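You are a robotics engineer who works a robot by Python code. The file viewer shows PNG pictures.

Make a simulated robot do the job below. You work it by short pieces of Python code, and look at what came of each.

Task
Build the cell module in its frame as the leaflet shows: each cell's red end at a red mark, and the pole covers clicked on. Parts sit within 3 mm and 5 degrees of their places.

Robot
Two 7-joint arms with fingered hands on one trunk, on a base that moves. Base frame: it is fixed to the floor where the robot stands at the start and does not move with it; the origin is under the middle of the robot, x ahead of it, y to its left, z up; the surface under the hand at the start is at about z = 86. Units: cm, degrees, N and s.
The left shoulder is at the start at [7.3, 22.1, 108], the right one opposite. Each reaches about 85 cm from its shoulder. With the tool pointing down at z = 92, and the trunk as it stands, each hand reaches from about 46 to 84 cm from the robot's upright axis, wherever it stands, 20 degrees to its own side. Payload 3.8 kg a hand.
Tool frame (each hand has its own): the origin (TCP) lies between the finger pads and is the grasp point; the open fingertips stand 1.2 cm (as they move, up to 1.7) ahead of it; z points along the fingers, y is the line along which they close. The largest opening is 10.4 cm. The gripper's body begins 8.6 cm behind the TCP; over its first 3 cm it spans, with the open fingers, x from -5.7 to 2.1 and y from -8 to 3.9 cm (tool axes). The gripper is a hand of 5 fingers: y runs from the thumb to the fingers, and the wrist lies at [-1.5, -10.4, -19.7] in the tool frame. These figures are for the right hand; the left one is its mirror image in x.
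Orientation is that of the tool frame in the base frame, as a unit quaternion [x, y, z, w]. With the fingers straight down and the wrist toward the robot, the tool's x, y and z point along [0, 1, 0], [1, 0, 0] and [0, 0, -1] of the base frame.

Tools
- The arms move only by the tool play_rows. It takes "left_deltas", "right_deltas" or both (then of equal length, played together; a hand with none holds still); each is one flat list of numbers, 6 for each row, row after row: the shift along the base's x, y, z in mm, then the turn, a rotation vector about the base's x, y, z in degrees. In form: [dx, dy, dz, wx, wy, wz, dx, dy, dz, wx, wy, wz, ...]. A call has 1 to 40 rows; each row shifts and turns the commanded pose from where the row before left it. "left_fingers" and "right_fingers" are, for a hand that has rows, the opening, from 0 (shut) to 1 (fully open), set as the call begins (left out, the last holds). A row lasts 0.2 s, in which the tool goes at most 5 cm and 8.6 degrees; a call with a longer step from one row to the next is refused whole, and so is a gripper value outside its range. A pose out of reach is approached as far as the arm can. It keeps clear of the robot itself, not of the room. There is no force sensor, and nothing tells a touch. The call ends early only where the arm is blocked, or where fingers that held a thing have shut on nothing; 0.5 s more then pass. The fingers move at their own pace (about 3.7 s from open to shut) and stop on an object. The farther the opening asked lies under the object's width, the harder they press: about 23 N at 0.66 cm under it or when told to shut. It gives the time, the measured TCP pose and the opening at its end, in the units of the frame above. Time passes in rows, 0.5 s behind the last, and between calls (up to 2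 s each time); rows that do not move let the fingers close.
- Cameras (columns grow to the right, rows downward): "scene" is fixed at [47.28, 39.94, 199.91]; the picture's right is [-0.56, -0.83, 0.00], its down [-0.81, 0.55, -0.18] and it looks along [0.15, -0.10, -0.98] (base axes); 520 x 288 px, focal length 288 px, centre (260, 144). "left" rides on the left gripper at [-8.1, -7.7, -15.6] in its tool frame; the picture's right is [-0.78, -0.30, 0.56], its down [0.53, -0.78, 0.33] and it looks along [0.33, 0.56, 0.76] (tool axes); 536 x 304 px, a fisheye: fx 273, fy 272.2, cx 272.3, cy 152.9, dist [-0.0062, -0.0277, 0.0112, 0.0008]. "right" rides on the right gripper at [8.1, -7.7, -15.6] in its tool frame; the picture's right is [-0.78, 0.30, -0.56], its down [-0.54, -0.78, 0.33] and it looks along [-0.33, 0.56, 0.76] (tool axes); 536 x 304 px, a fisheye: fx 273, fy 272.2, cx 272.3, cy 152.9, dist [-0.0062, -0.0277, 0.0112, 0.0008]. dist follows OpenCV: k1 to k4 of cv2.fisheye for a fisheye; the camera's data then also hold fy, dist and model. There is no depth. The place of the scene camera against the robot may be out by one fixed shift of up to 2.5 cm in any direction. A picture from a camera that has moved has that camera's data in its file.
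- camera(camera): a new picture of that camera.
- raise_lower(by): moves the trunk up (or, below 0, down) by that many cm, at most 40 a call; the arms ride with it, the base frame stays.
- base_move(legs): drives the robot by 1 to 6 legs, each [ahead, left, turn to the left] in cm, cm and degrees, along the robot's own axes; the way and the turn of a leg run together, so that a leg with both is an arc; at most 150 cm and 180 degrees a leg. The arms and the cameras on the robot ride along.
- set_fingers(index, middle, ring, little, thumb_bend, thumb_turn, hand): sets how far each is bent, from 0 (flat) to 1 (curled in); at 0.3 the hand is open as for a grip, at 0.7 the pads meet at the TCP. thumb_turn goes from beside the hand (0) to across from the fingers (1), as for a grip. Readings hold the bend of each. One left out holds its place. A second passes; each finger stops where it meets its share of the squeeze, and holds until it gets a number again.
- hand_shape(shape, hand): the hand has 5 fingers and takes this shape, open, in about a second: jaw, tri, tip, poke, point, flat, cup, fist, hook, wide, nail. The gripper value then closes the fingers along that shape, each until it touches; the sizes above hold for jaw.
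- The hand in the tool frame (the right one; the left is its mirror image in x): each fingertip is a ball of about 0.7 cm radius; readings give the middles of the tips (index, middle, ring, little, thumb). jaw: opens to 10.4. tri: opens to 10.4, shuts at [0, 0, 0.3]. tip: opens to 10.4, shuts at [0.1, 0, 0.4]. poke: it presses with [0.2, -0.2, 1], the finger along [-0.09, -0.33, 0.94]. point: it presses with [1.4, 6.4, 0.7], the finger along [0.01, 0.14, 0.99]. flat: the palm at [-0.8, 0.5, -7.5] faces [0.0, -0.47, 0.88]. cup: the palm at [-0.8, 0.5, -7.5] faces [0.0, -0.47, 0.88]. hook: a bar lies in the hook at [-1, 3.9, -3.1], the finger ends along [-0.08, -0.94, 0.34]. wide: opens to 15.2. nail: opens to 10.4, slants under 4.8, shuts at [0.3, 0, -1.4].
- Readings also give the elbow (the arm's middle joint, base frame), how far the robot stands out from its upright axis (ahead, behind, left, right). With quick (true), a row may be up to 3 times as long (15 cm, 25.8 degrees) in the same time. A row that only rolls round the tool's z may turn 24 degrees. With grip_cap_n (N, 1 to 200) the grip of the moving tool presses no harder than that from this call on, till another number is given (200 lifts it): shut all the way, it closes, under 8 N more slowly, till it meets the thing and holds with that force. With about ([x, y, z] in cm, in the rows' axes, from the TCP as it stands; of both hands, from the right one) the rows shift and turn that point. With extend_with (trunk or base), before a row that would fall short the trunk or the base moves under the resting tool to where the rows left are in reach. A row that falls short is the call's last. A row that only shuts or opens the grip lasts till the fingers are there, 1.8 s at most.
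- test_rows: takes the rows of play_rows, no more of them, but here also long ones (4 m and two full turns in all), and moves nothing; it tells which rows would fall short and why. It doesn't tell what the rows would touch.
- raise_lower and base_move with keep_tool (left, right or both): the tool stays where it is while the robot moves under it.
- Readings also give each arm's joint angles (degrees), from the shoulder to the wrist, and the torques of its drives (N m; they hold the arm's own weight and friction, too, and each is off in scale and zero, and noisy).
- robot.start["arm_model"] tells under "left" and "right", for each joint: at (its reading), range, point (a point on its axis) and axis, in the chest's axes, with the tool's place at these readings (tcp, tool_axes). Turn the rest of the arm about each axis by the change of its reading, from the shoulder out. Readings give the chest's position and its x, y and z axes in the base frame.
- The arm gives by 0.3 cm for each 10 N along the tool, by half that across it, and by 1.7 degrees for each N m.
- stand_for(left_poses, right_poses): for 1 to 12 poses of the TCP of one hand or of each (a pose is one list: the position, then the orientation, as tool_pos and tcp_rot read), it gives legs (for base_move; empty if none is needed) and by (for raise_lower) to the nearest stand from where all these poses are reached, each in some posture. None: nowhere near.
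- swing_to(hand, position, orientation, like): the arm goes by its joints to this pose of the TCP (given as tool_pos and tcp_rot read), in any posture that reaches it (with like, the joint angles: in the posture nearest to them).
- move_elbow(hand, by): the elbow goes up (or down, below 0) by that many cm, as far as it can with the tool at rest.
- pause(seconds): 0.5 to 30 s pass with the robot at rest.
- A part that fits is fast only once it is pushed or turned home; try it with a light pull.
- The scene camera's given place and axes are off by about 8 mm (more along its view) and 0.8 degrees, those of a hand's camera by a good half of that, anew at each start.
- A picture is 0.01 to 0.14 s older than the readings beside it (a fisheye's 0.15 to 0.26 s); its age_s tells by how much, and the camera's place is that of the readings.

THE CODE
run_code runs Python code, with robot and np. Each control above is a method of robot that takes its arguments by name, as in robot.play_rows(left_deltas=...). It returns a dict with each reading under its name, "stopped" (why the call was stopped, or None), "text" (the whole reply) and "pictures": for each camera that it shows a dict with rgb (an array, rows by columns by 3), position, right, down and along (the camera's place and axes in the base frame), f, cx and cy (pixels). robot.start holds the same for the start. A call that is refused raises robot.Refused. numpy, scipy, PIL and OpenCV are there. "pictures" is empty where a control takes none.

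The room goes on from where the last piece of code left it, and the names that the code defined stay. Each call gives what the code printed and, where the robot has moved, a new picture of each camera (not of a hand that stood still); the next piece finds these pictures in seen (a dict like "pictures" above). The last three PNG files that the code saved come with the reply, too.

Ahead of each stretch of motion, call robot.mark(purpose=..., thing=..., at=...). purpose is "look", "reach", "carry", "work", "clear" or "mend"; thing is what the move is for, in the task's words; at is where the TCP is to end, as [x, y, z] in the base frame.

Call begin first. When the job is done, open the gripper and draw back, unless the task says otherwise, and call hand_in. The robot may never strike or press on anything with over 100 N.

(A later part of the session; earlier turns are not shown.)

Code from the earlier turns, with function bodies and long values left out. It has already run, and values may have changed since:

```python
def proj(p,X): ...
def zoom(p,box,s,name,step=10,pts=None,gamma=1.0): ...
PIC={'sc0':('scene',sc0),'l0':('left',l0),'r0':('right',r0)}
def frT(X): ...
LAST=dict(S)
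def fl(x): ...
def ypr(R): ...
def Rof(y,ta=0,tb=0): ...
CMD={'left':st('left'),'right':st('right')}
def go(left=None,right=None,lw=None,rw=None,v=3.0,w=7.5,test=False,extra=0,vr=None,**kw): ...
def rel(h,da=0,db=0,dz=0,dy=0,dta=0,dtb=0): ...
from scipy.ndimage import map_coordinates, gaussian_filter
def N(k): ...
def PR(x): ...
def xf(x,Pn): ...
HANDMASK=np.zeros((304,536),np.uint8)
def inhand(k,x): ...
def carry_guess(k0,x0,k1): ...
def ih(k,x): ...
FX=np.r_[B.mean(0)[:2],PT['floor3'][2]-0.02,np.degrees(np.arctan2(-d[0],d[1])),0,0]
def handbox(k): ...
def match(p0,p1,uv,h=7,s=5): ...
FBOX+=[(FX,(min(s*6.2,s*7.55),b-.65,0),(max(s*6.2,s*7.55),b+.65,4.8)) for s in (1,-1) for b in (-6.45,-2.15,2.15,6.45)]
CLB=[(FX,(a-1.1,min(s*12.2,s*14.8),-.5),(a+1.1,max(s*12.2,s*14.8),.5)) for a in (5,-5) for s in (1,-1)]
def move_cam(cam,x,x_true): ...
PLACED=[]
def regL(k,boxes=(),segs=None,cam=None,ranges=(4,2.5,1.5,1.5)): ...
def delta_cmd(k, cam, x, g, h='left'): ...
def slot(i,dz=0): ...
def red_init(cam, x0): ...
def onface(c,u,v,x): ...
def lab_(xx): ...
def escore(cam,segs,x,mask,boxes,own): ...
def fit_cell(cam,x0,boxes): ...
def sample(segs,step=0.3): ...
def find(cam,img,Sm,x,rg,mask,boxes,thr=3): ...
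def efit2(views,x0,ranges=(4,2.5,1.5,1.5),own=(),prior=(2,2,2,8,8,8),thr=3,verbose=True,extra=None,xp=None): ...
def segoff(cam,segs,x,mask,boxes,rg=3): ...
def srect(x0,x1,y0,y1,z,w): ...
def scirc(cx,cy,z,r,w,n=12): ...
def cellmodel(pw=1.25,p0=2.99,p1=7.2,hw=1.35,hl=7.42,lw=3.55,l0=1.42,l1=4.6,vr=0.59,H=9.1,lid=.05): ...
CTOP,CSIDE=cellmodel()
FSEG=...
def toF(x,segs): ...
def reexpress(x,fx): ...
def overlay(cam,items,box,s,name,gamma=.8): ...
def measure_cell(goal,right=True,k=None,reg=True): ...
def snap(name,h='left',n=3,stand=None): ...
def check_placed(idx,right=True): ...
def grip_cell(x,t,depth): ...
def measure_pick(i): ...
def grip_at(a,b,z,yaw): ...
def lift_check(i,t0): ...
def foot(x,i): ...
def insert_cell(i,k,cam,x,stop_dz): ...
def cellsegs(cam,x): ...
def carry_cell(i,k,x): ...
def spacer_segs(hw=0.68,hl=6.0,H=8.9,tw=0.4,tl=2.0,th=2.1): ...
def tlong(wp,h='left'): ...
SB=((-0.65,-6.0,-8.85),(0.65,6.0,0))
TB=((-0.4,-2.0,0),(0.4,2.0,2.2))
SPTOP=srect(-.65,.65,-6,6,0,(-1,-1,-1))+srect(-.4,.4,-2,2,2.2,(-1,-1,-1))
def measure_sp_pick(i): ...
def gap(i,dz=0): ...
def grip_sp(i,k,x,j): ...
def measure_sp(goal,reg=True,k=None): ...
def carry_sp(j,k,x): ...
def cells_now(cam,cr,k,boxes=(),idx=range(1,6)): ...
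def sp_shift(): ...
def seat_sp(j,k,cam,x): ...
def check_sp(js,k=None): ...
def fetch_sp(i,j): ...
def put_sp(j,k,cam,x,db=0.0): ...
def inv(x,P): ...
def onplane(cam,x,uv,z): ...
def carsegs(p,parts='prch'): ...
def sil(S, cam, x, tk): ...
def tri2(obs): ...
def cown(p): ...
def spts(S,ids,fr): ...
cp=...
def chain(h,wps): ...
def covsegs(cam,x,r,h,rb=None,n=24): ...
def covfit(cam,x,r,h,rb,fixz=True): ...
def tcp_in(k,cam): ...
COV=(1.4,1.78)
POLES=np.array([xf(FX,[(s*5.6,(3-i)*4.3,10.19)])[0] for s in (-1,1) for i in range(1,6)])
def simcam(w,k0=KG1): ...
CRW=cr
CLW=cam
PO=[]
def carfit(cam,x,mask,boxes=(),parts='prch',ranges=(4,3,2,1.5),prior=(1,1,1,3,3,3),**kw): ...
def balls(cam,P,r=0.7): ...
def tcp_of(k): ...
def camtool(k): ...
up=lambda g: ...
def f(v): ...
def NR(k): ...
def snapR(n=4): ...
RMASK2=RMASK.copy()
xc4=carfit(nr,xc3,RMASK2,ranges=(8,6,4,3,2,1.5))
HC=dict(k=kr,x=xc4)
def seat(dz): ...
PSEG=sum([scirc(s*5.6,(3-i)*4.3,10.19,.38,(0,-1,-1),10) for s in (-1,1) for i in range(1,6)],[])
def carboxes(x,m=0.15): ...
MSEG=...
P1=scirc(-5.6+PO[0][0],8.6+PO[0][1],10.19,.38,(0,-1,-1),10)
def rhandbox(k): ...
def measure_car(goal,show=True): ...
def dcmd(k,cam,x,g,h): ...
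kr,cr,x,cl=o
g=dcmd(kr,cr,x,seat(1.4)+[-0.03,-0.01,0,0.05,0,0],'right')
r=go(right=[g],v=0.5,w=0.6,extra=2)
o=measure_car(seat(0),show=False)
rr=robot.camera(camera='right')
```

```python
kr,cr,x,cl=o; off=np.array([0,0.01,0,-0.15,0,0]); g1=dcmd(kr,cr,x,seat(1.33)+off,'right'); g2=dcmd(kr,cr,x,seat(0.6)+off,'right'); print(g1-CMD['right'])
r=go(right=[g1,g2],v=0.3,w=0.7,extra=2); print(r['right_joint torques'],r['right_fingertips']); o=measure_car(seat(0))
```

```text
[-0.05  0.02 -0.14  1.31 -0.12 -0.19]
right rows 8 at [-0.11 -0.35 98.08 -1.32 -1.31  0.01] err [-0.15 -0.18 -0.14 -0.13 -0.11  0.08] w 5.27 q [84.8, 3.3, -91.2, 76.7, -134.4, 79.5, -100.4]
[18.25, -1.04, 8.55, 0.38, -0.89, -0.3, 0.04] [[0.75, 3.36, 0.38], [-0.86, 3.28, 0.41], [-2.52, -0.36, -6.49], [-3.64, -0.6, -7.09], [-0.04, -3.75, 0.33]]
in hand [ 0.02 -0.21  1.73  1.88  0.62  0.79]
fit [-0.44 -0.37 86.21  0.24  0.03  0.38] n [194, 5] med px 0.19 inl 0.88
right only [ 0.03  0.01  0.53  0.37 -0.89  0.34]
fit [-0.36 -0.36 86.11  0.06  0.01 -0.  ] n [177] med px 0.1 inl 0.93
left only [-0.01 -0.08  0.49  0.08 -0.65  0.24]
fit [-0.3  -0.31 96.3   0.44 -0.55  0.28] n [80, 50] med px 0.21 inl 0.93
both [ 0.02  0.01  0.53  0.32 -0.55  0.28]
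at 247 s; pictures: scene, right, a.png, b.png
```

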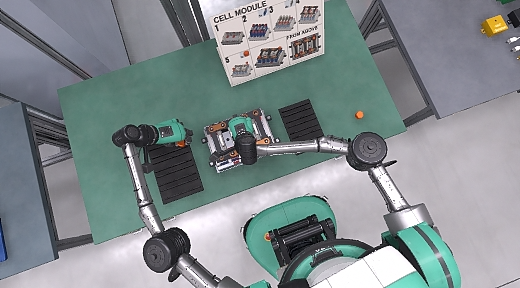

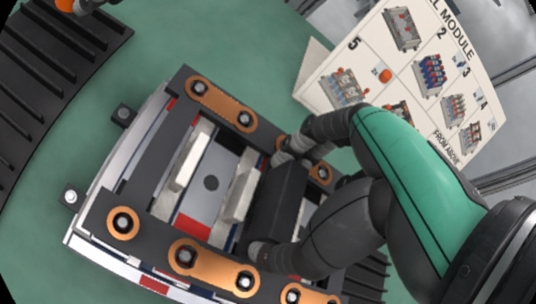

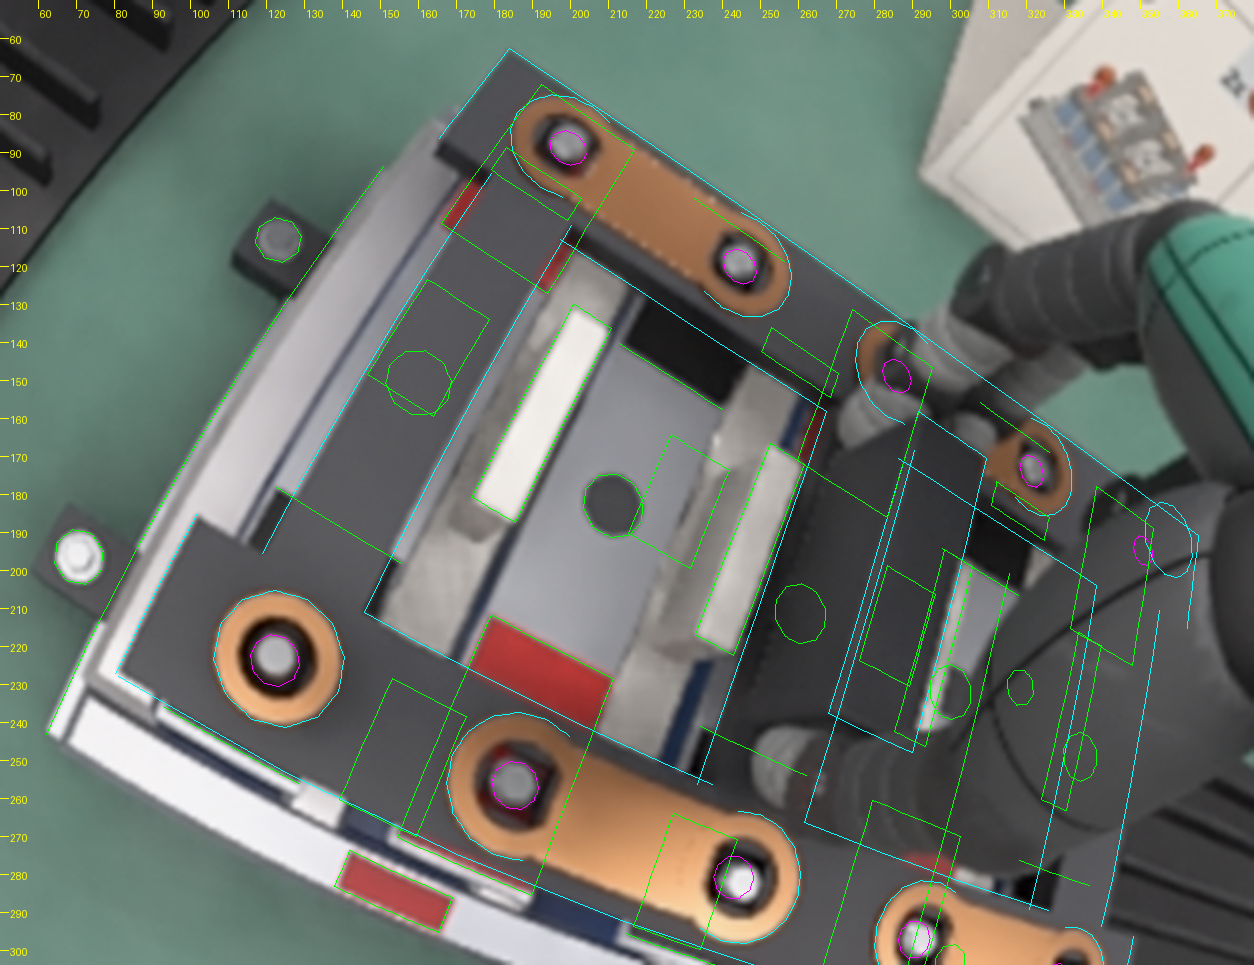

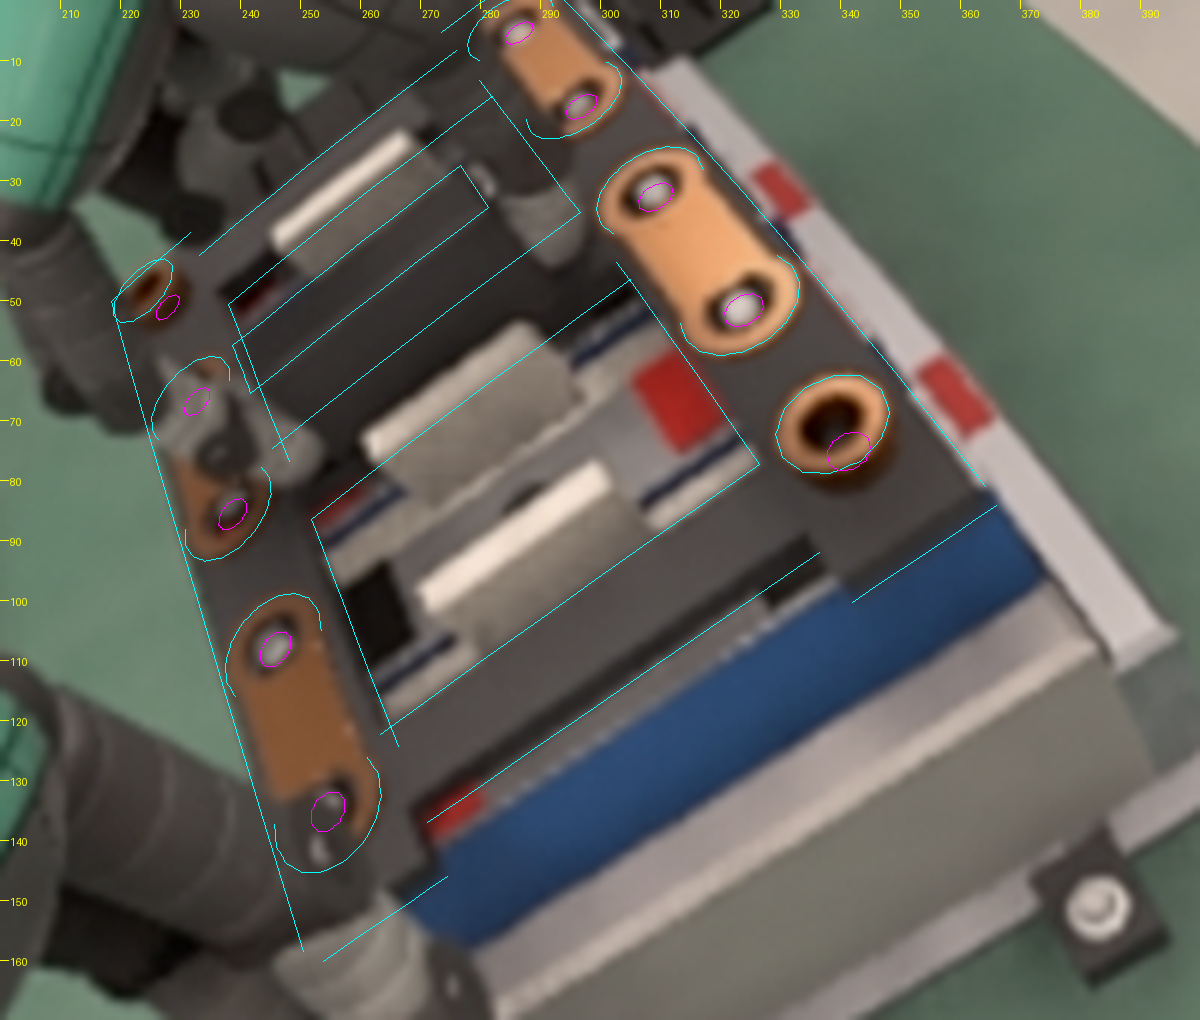

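```python
kr,cr,x,cl=o; g=dcmd(kr,cr,x,seat(-0.25)+[0,0,0,0.1,0,0],'right'); print(g-CMD['right'])
r=go(right=[g],v=0.35,w=0.7,extra=2); print(r['stopped'],r['right_joint torques'],r['right_fingertips']); o=measure_car(seat(0))
```

```text
[-0.03 -0.02 -0.78 -0.22  0.55 -0.28]
right rows 6 at [-0.28 -0.32 97.84 -1.32 -0.77 -0.42] err [-0.3  -0.12  0.4   0.09 -0.11 -0.06] w 5.28 q [84.5, 3.6, -91.4, 77.2, -135.0, 79.0, -99.5]
None [12.75, -2.11, 6.26, 0.97, 0.1, -0.23, -0.02] [[0.75, 3.36, 0.38], [-0.86, 3.28, 0.41], [-2.52, -0.36, -6.49], [-3.64, -0.6, -7.09], [-0.04, -3.75, 0.33]]
in hand [ 0.   -0.21  1.63  1.92  0.57  1.05]
fit [-0.4  -0.22 86.08  0.29  0.28  0.28] n [202, 5] med px 0.11 inl 0.87
right only [-0.03  0.03  0.41  0.28 -0.4   0.18]
fit [-0.32 -0.34 86.09  0.04 -0.01 -0.01] n [176] med px 0.11 inl 0.91
left only [-0.07 -0.07  0.36  0.03 -0.16  0.07]
fit [-0.36 -0.3  96.16  0.32  0.05  0.14] n [79, 47] med px 0.2 inl 0.9
both [-0.05  0.02  0.4   0.21  0.05  0.14]
at 248 s; pictures: scene, a.png, b.png
```

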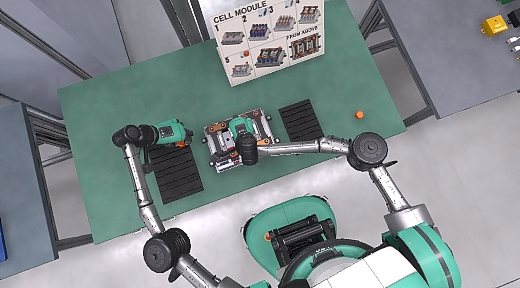

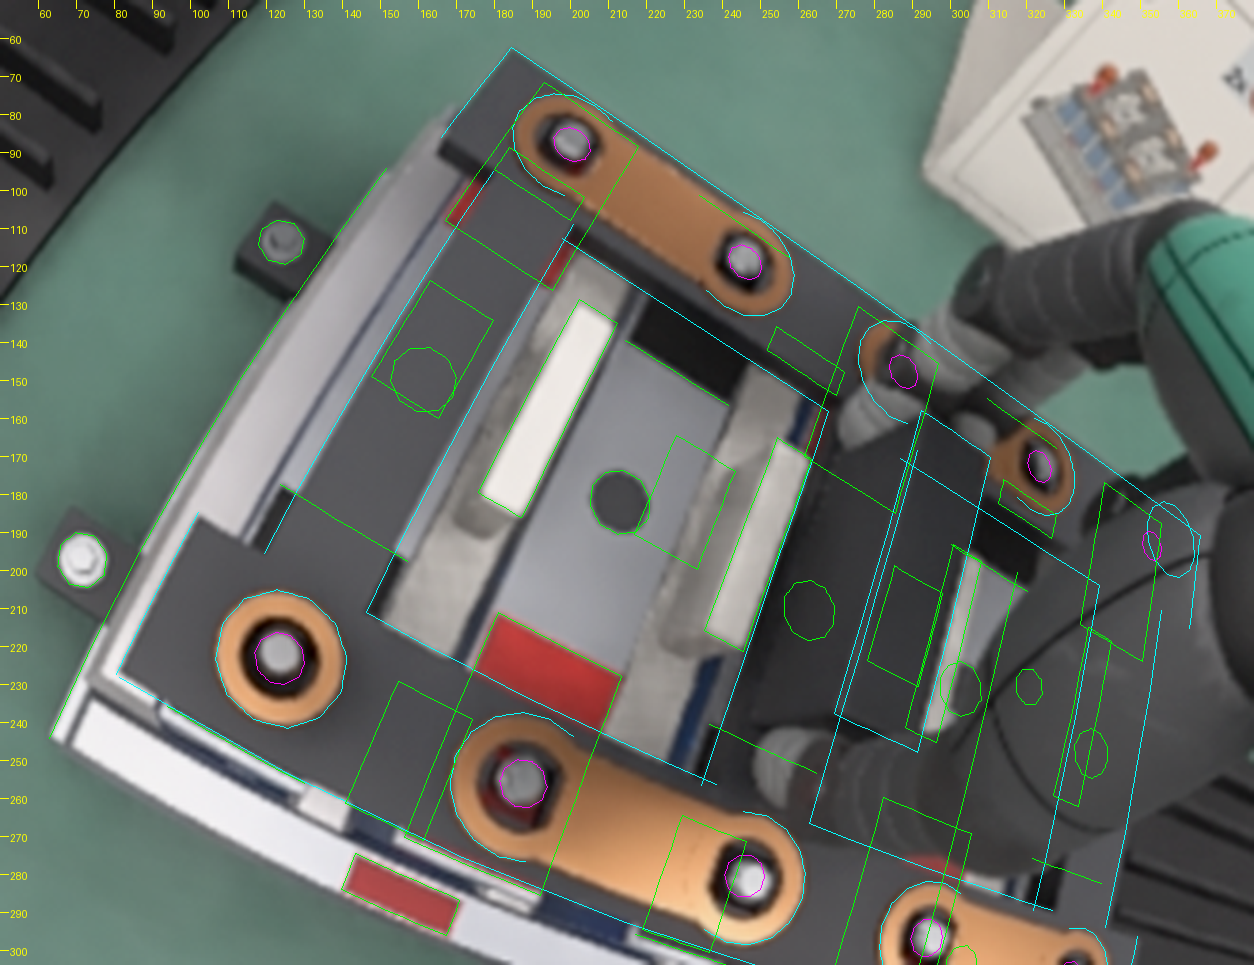

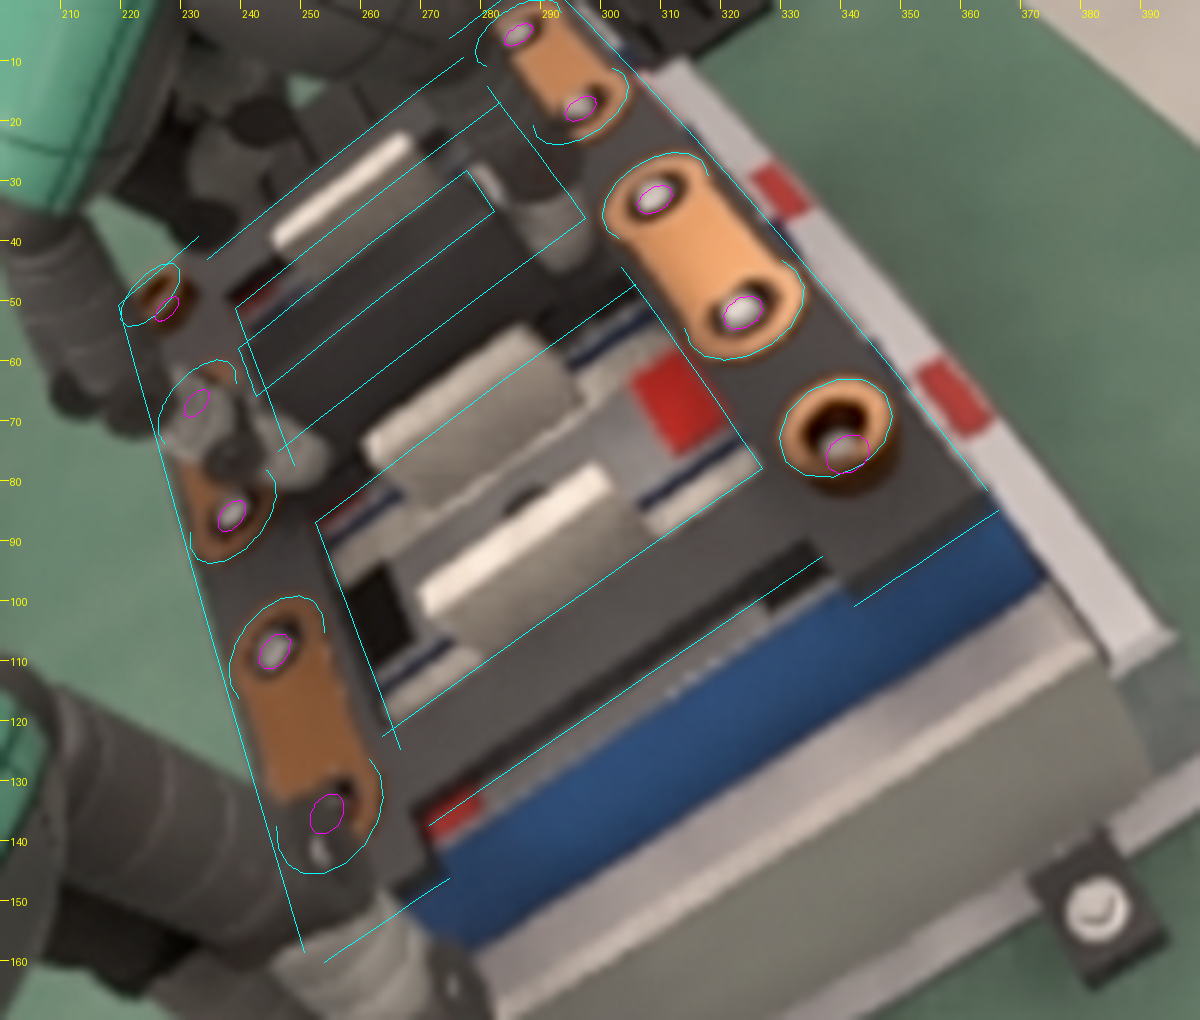

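```python
zoom(N('l78'),(315,130,405,230),11,'a.png',gamma=.6)
zoom(CLW,(285,10,365,90),13,'b.png',gamma=.6)
zoom(CLW,(215,35,285,125),12,'c.png',gamma=.6)
print([np.round(s[0],2).tolist() for s in CTOP])
```

```text
[[-1.25, -7.2, 0.03], [1.25, -7.2, 0.03], [1.25, -2.99, 0.03], [-1.25, -2.99, 0.03], [-1.25, 3.03, 0.03], [-1.25, 7.2, 0.03], [0.62, 0.0, 0.0], [0.5, 0.36, 0.0], [0.19, 0.59, 0.0], [-0.19, 0.59, 0.0], [-0.5, 0.36, 0.0], [-0.62, 0.0, 0.0], [-0.5, -0.36, 0.0], [-0.19, -0.59, 0.0], [0.19, -0.59, 0.0], [0.5, -0.36, 0.0]]
at 248 s; pictures: a.png, b.png, c.png
```

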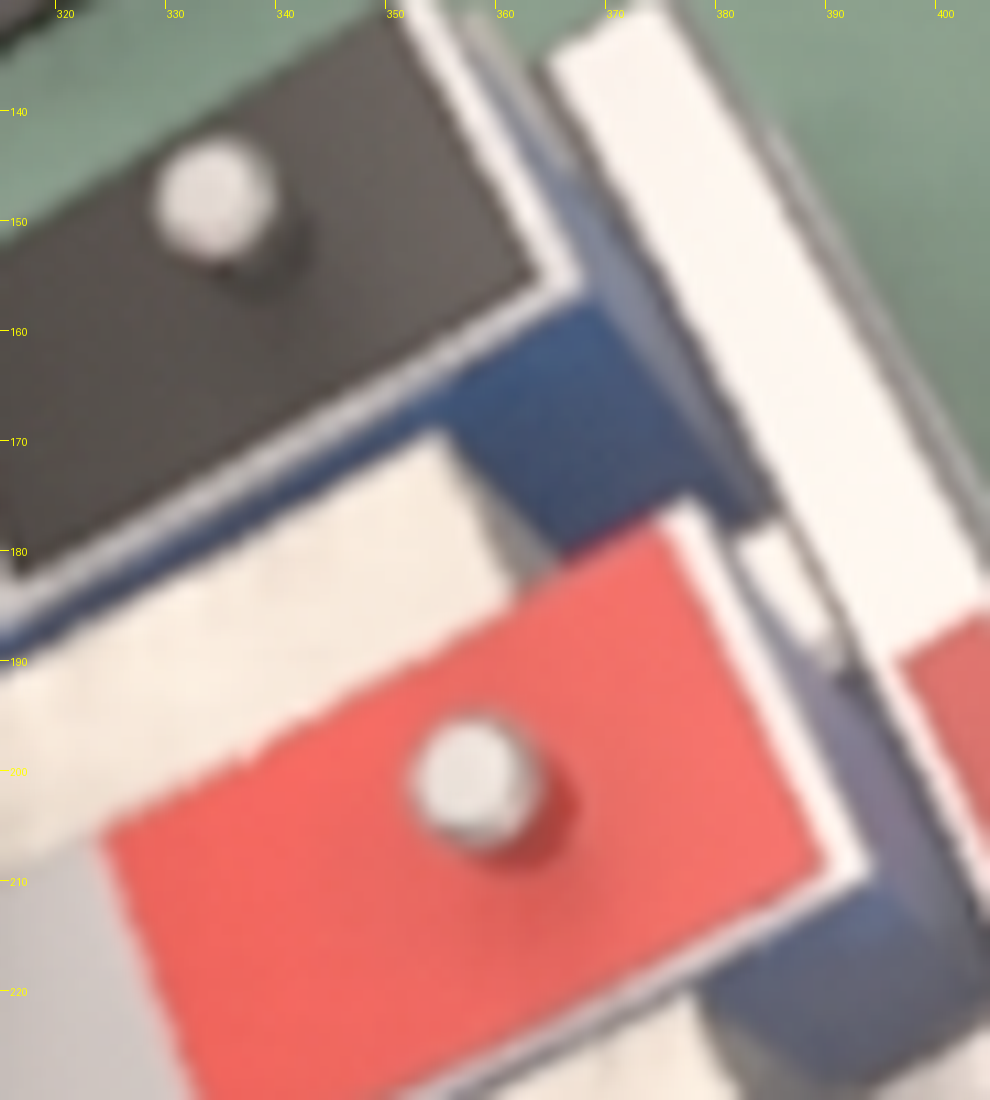

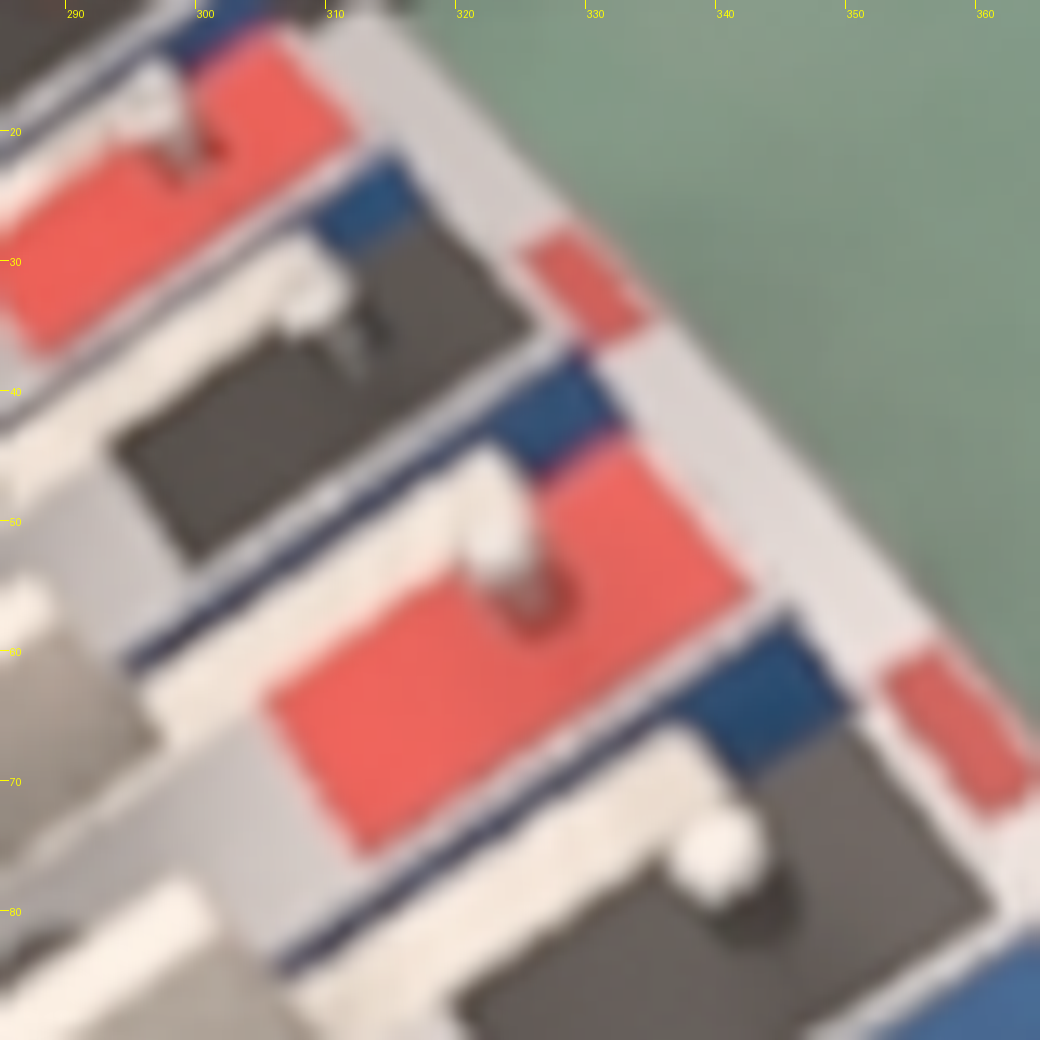

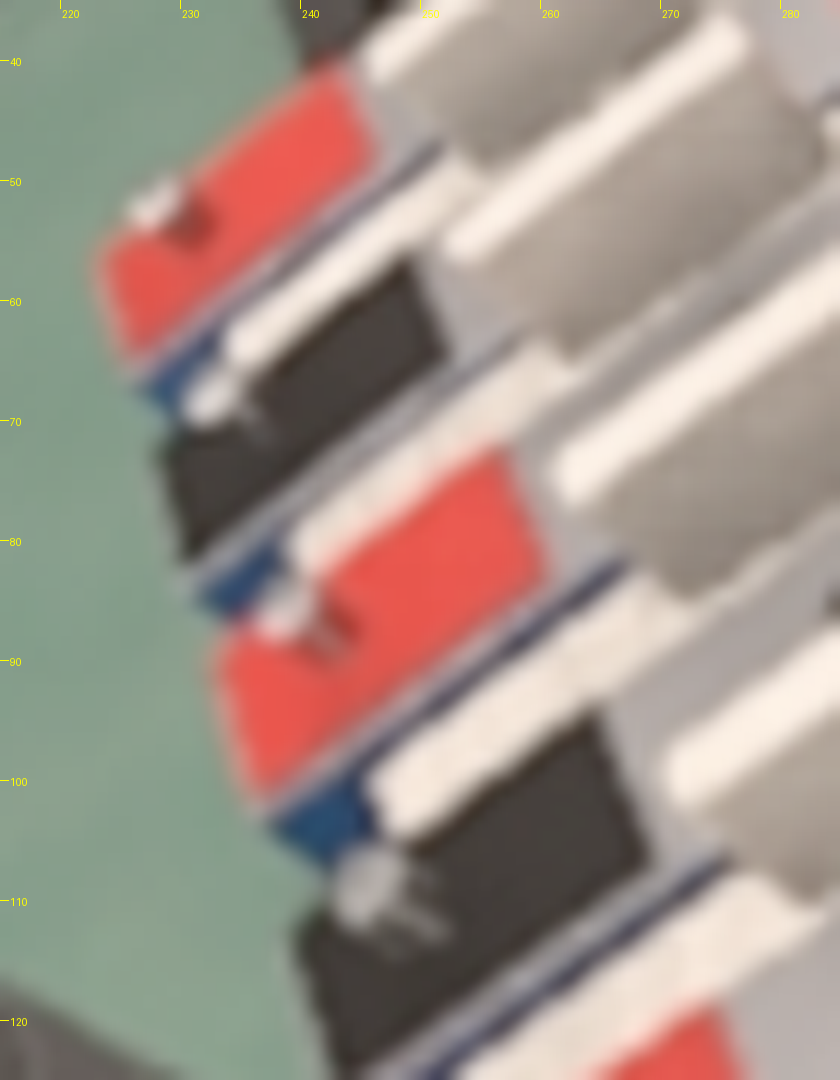

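```python
kr,cr,x,cl=o
c78,_=regL('l78',segs=FSEG,ranges=(7,5,3,1.5,1.5))
# pole heights: foot against top, in views from the left
for nm,c,idx in [('l78',c78,3),('W',CLW,1),('W',CLW,3),('W',CLW,7),('W',CLW,9)]:
    P=POLES[idx]+PO[idx]; xt=efit2([(c,scirc(0,0,0,.38,(0,-1,-1),16),None,[])],np.r_[P,0,0,0],ranges=(2,1.2),prior=(.2,.2,.001,.01,.01,.01),verbose=False)
    d=(c['position']-P)[:2]; d/=np.linalg.norm(d); hs=np.arange(0.5,1.5,0.05); img=np.asarray(c['rgb'],float); out=[]
    for h in hs:
        an=np.arctan2(d[1],d[0])+np.radians(np.arange(-40,41,10)); uv=proj(c,xt[:3]+np.c_[.4*np.cos(an),.4*np.sin(an),-h+0*an]); out.append(map_coordinates(img[...,0],[uv[:,1]-.5,uv[:,0]-.5],order=3).mean())
    out=np.array(out); print(nm,idx,'pole height',round(hs[np.argmax(np.gradient(out))],2),out.round().astype(int).tolist())
# plate side face in the picture at the grip on the bench
kk=[k for k in PIC if k[0]=='r' and 'tcp' in PIC[k][1] and abs(PIC[k][1]['tcp'][2]-87.92)<.02][0]; c=NR(kk); img=np.asarray(c['rgb'],float)
zs=np.arange(0.3,-1.0,-0.05)
for cc,xx,ys in ((c,xc4,np.arange(2,7,.25)),(cr,x,np.arange(6.0,6.9,.1)),(cr,x,np.arange(10.2,10.6,.1))):
    img=np.asarray(cc['rgb'],float); o_=[]
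    for z in zs:
        uv=proj(cc,xf(xx,np.c_[4.18+0*ys,ys,z+0*ys])); o_.append(map_coordinates(img[...,1],[uv[:,1]-.5,uv[:,0]-.5],order=3).mean())
    print([(round(float(z),2),int(v)) for z,v in zip(zs,o_)])
zoom(cl,(245,50,375,150),9,'a.png',gamma=.55); zoom(cr,(155,55,275,175),9,'b.png',gamma=.55)
```

```text
fit [-0.2  -0.21 86.26  0.11 -0.02  0.01] n [29] med px 0.01 inl 0.93
l78 3 pole height 0.8 [136, 139, 143, 148, 153, 159, 166, 172, 178, 183, 188, 192, 195, 197, 199, 200, 201, 202, 203, 204]
W 1 pole height 0.9 [122, 123, 125, 128, 133, 139, 147, 156, 165, 175, 183, 190, 195, 199, 201, 202, 203, 203, 203, 202]
W 3 pole height 0.7 [127, 131, 139, 148, 159, 169, 180, 189, 197, 203, 206, 208, 208, 205, 200, 193, 186, 179, 174, 171]
W 7 pole height 0.75 [134, 139, 144, 151, 158, 166, 175, 182, 189, 194, 198, 201, 202, 202, 201, 198, 193, 187, 179, 172]
W 9 pole height 0.7 [130, 135, 142, 151, 160, 169, 178, 186, 192, 196, 198, 198, 196, 191, 185, 178, 171, 166, 160, 156]
[(0.3, 50), (0.25, 49), (0.2, 47), (0.15, 44), (0.1, 39), (0.05, 33), (0.0, 28), (-0.05, 24), (-0.1, 21), (-0.15, 19), (-0.2, 19), (-0.25, 19), (-0.3, 19), (-0.35, 20), (-0.4, 22), (-0.45, 27), (-0.5, 34), (-0.55, 43), (-0.6, 53), (-0.65, 62), (-0.7, 70), (-0.75, 75), (-0.8, 79), (-0.85, 80), (-0.9, 81), (-0.95, 82)]
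[(0.3, 56), (0.25, 56), (0.2, 55), (0.15, 52), (0.1, 48), (0.05, 42), (0.0, 36), (-0.05, 31), (-0.1, 28), (-0.15, 26), (-0.2, 25), (-0.25, 25), (-0.3, 25), (-0.35, 25), (-0.4, 26), (-0.45, 31), (-0.5, 39), (-0.55, 52), (-0.6, 66), (-0.65, 80), (-0.7, 92), (-0.75, 100), (-0.8, 105), (-0.85, 108), (-0.9, 109), (-0.95, 109)]
[(0.3, 59), (0.25, 59), (0.2, 57), (0.15, 54), (0.1, 49), (0.05, 43), (0.0, 37), (-0.05, 32), (-0.1, 28), (-0.15, 26), (-0.2, 26), (-0.25, 26), (-0.3, 25), (-0.35, 24), (-0.4, 24), (-0.45, 26), (-0.5, 33), (-0.55, 44), (-0.6, 58), (-0.65, 72), (-0.7, 85), (-0.75, 94), (-0.8, 100), (-0.85, 103), (-0.9, 103), (-0.95, 102)]
at 248 s; pictures: a.png, b.png
```

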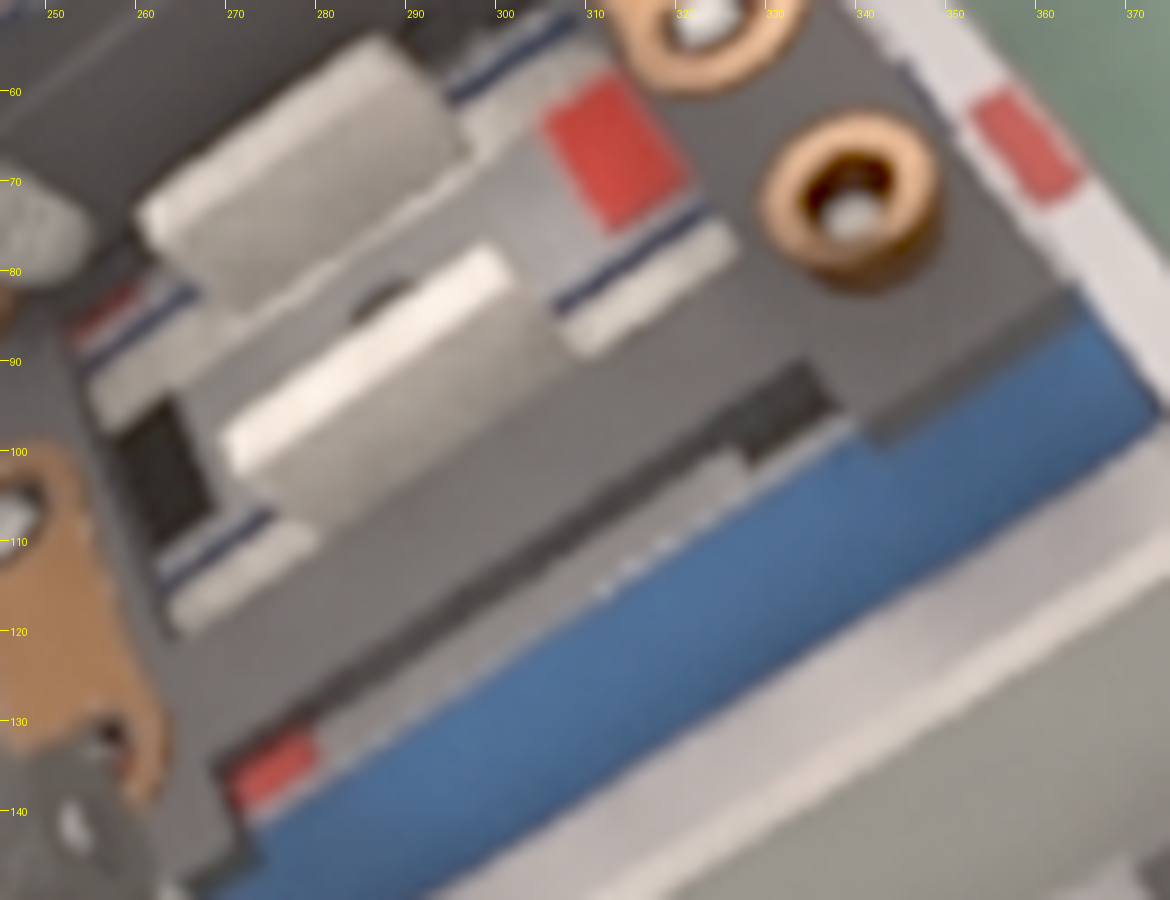

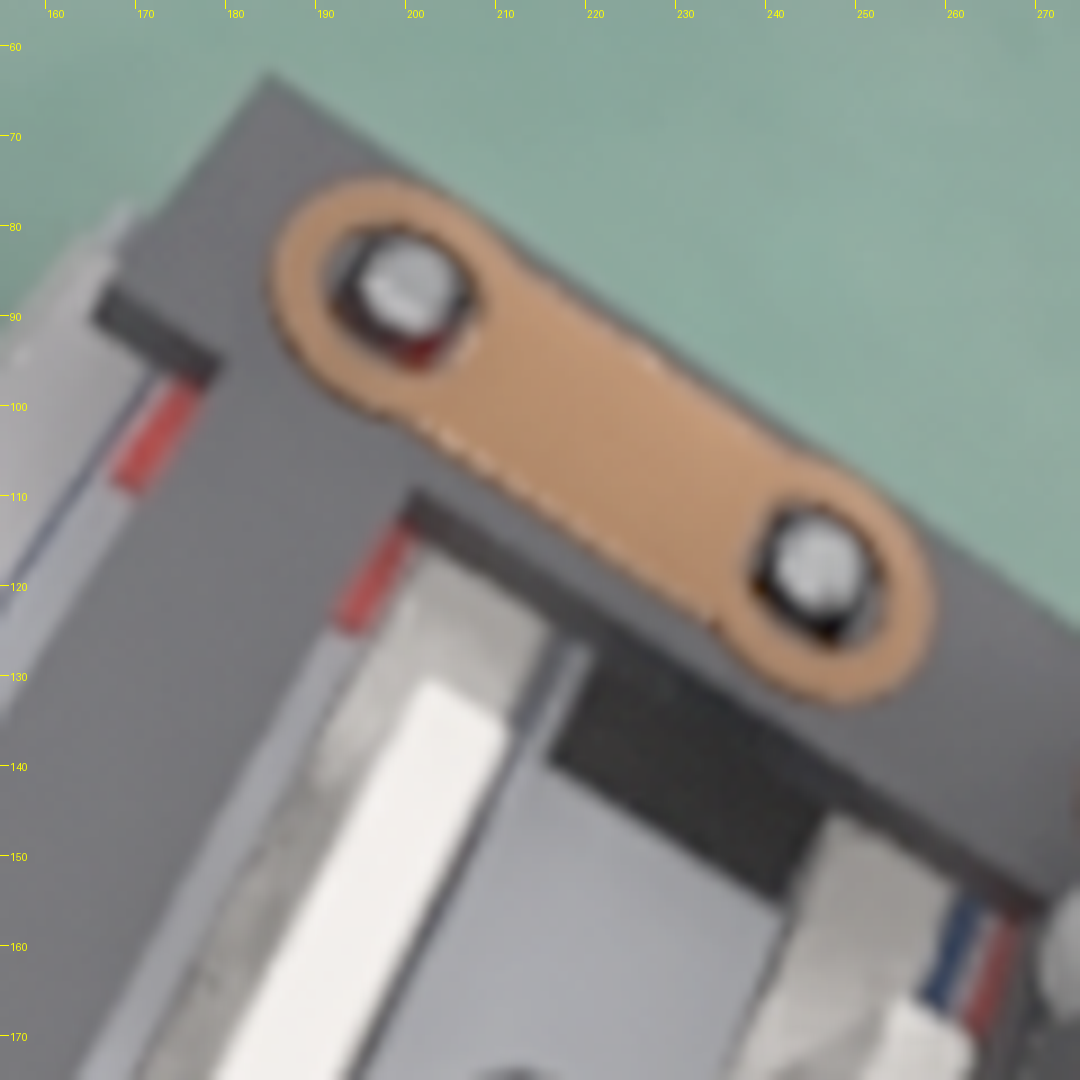

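```python
robot.mark(purpose='clear',thing='busbar carrier',at=fl(frT(rel('right',dz=4.5)[:3])))
r=go(right=[rel('right',-0.1,0,0.55)],rw=7.0,v=0.3,extra=1); print(r['right_fingertips'])
assert r['right_width']>6.5
robot.mark(purpose='reach',thing='pole cover',at=fl(frT([-6.6,-49.1,86.95])))
r=go(right=[rel('right',dz=3.6),[-1.3,-8,102.5,-1,0,0]],v=[1.8,3])
r=go(right=[[-6,-44,97,0,0,0],[-6.5,-49.1,93.5,0,0,0],[-6.5,-49.1,90.2,0,0,0]],rw=4.5,v=[3,2.6,1.6],extra=2); print(r['stopped'],r['right_fingertips'])
kr=snapR(); nr=NR(kr)
for z in (87.2,87.4,87.6): print(covfit(nr,np.array([-6.57,-49.13,z,0,0,0]),1.4,1.78,1.4))
x2=covfit(nr,np.array([-6.57,-49.13,87.4,0,0,0]),1.4,1.78,1.4)[0]
w=PIC[kr][1]['tcp']; tp=PIC[kr][1]['tips'][[0,1,4]]@Rof(*w[3:]).T+w[:3]; print(w)
overlay(nr,[(x2,covsegs(nr,x2,*COV)),(np.zeros(6),balls(nr,tp))],(190,130,340,290),6,'a.png')
kl='l'+kr[1:]; snap(kl,n=6); c0=dict(CLW); c0['rgb']=PIC[kl][1]['rgb']; c0['flt']=PIC[kl][1]['flt']; XCAR=o[2].copy()
fl_=efit2([(c0,FSEG+MSEG,HANDMASK,carboxes(XCAR)+FBOX+CLB+PLACED)],FX,prior=(.1,.1,.1,.1,.1,.1),ranges=(3,2,1.5)); cl=move_cam(c0,fl_,FX)
xl=carfit(cl,XCAR,HANDMASK,parts='rc',prior=(.3,.1,.3,1,1,1)); print('carrier',xl-seat(0.4))
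overlay(cl,[(XCAR,sil(carsegs(cp),cl,XCAR,cp[13])),(FX,PSEG)],(200,0,400,260),4.6,'b.png')
```

```text
right rows 4 at [-0.31 -0.32 97.93 -1.32 -0.79 -0.26] err [-0.23 -0.13 -0.06  0.09 -0.13  0.1 ] w 6.93 q [84.7, 3.9, -91.3, 77.8, -134.6, 79.3, -99.6]
[[0.92, 4.16, 0.39], [-0.87, 4.21, 0.39], [-2.53, -0.69, -5.9], [-3.74, -0.75, -6.46], [-0.03, -4.35, 0.28]]
right rows 6 at [ -1.55  -8.28 102.4   -1.23  -0.32  -0.04] err [-0.25 -0.28 -0.1  -0.23 -0.32 -0.04] w 6.94 q [87.8, 20.5, -87.5, 96.0, -131.3, 83.3, -101.3]
right rows 20 at [ -6.79 -49.14  90.12  -0.41   0.07   0.09] err [-0.29 -0.04 -0.08 -0.41  0.07  0.09] w 4.48 q [71.7, 84.1, -91.8, 108.7, -126.3, 38.2, -136.3]
None [[0.93, 3.05, 0.4], [-0.93, 2.86, 0.4], [-2.51, -0.7, -5.49], [-3.73, -0.79, -6.15], [-0.03, -3.06, 0.26]]
(array([ -6.55, -49.16,  87.2 ,   0.  ,   0.  ,   0.  ]), np.float64(1.4157511166536916), np.float64(1.7727459926288573), np.float64(1.414451586408235))
(array([ -6.64, -49.06,  87.4 ,   0.  ,   0.  ,   0.  ]), np.float64(1.3997151979052618), np.float64(1.7541170020763794), np.float64(1.3979588028357428))
(array([ -6.73, -48.97,  87.6 ,   0.  ,   0.  ,   0.  ]), np.float64(1.3838946623601038), np.float64(1.7352375762614352), np.float64(1.380245753845843))
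[ -6.84 -49.34  90.11  -0.4    0.06   0.07]
fit [-0.34 -0.34 86.11  0.04 -0.01 -0.01] n [226] med px 0.1 inl 0.92
fit [-0.38 -0.36 96.1   0.16  0.25 -0.1 ] n [85] med px 0.19 inl 0.96
carrier [-0.07 -0.04 -0.07  0.04  0.25 -0.1 ]
at 255 s; pictures: scene, right, a.png, b.png
```

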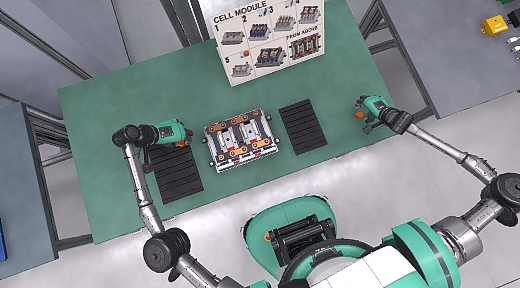

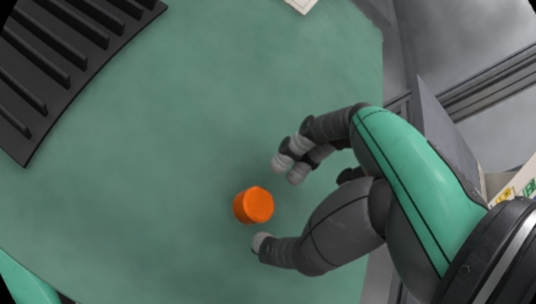

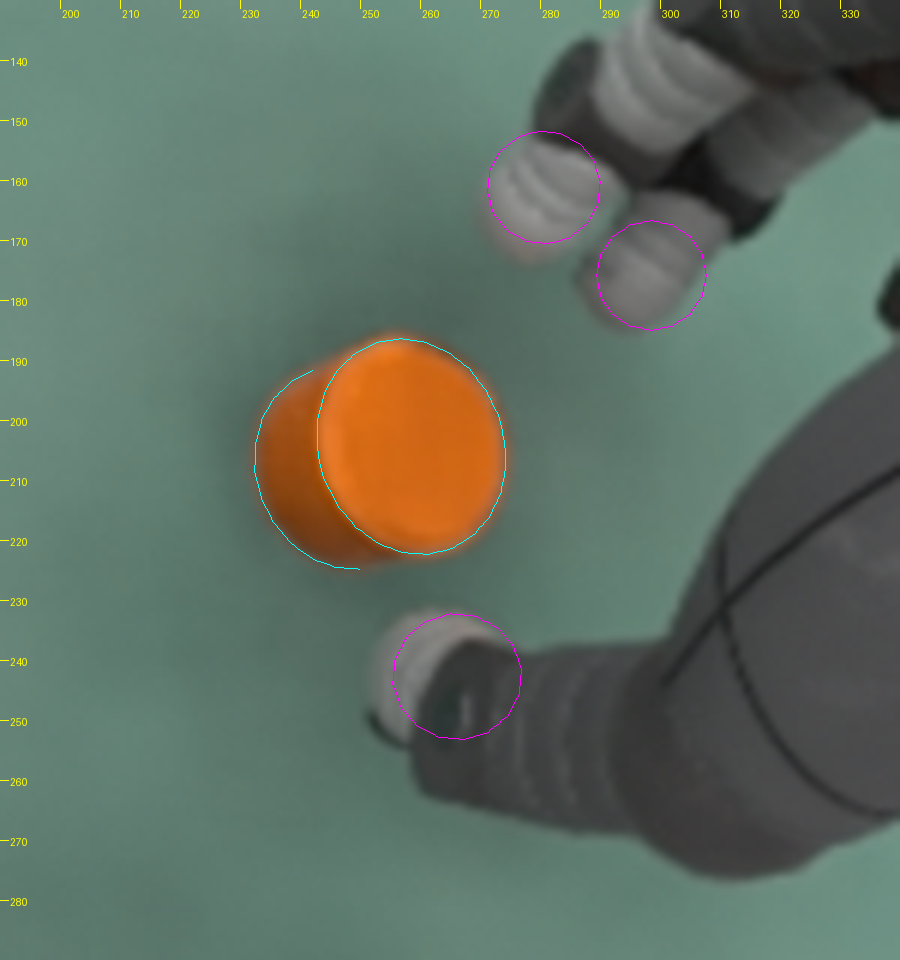

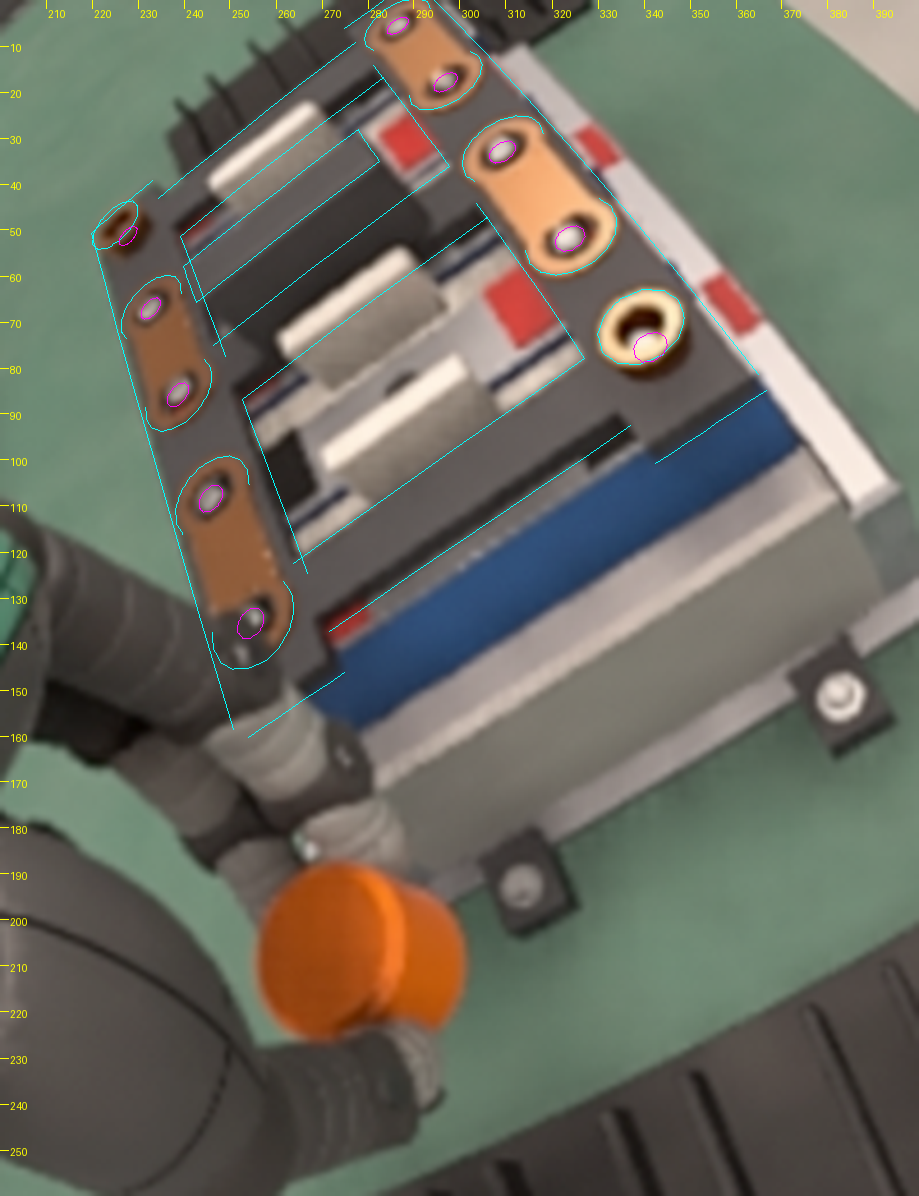

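```python
r=go(right=[rel('right',0.4,0.17,-1.2),rel('right',0.4,0.17,-3.1)],v=0.9,rw=3.9,extra=2); print(r['right_joint torques'])
kr=snapR(); nr=NR(kr); x3=efit2([(nr,covsegs(nr,x2,*COV),None,[])],x2,ranges=(6,4,2.5,1.5),prior=(.4,.4,.4,.1,.3,.3)); p_=inhand(kr,x3)[0]; print('in hand',p_)
d=np.array([np.clip(p_[1]+0.25,-.3,.3),np.clip(p_[0]-0.06,-.3,.3),np.clip(-(p_[2]+0.38),-.3,.3)]); print(d)
r=go(right=[rel('right',*d)],rw=0,extra=4,grip_cap_n=11); print(r['right_joint torques'],r['right_fingertips'])
kr=snapR(); nr=NR(kr); x4=efit2([(nr,covsegs(nr,x3,*COV),None,[])],x3,ranges=(8,6,4,2.5,1.5),prior=(.4,.4,.15,.1,2,2)); print('in hand',ih(kr,x4)); H2=dict(k=kr,x=x4); KG2=kr; XG2=x4
overlay(nr,[(x4,covsegs(nr,x4,*COV))],(220,140,330,260),9,'a.png')
```

```text
right rows 7 at [ -6.25 -48.86  87.14  -0.41   0.07   0.09] err [-0.15  0.07  0.04 -0.41  0.07  0.09] w 3.98 q [68.9, 80.6, -92.8, 105.1, -130.5, 35.3, -132.8]
[8.67, 2.92, 7.24, 0.76, -0.28, -0.38, 0.05]
fit [ -6.25 -49.    87.33  -0.     0.    -0.  ] n [35] med px 0.1 inl 0.97
in hand [-0.07  0.   -0.18]
[ 0.25 -0.13 -0.2 ]
right rows 6 at [ -5.86 -49.12  87.22  -0.34   0.05   0.25] err [-0.01 -0.06  0.32 -0.34  0.05  0.25] w 1.9 q [69.0, 80.3, -92.7, 104.4, -129.4, 35.3, -133.9]
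[7.38, 3.15, 5.61, 0.06, -0.48, -0.51, 0.02] [[0.89, 1.51, 0.38], [-0.85, 1.18, 0.46], [-2.54, -0.77, -5.76], [-3.6, -0.81, -6.32], [0.02, -2.3, 0.31]]
fit [ -6.55 -49.04  87.2   -0.     0.15   0.57] n [33] med px 0.11 inl 0.97
in hand [ 0.07 -0.44 -0.09  0.3   0.18  0.31]
at 258 s; pictures: scene, right, a.png
```

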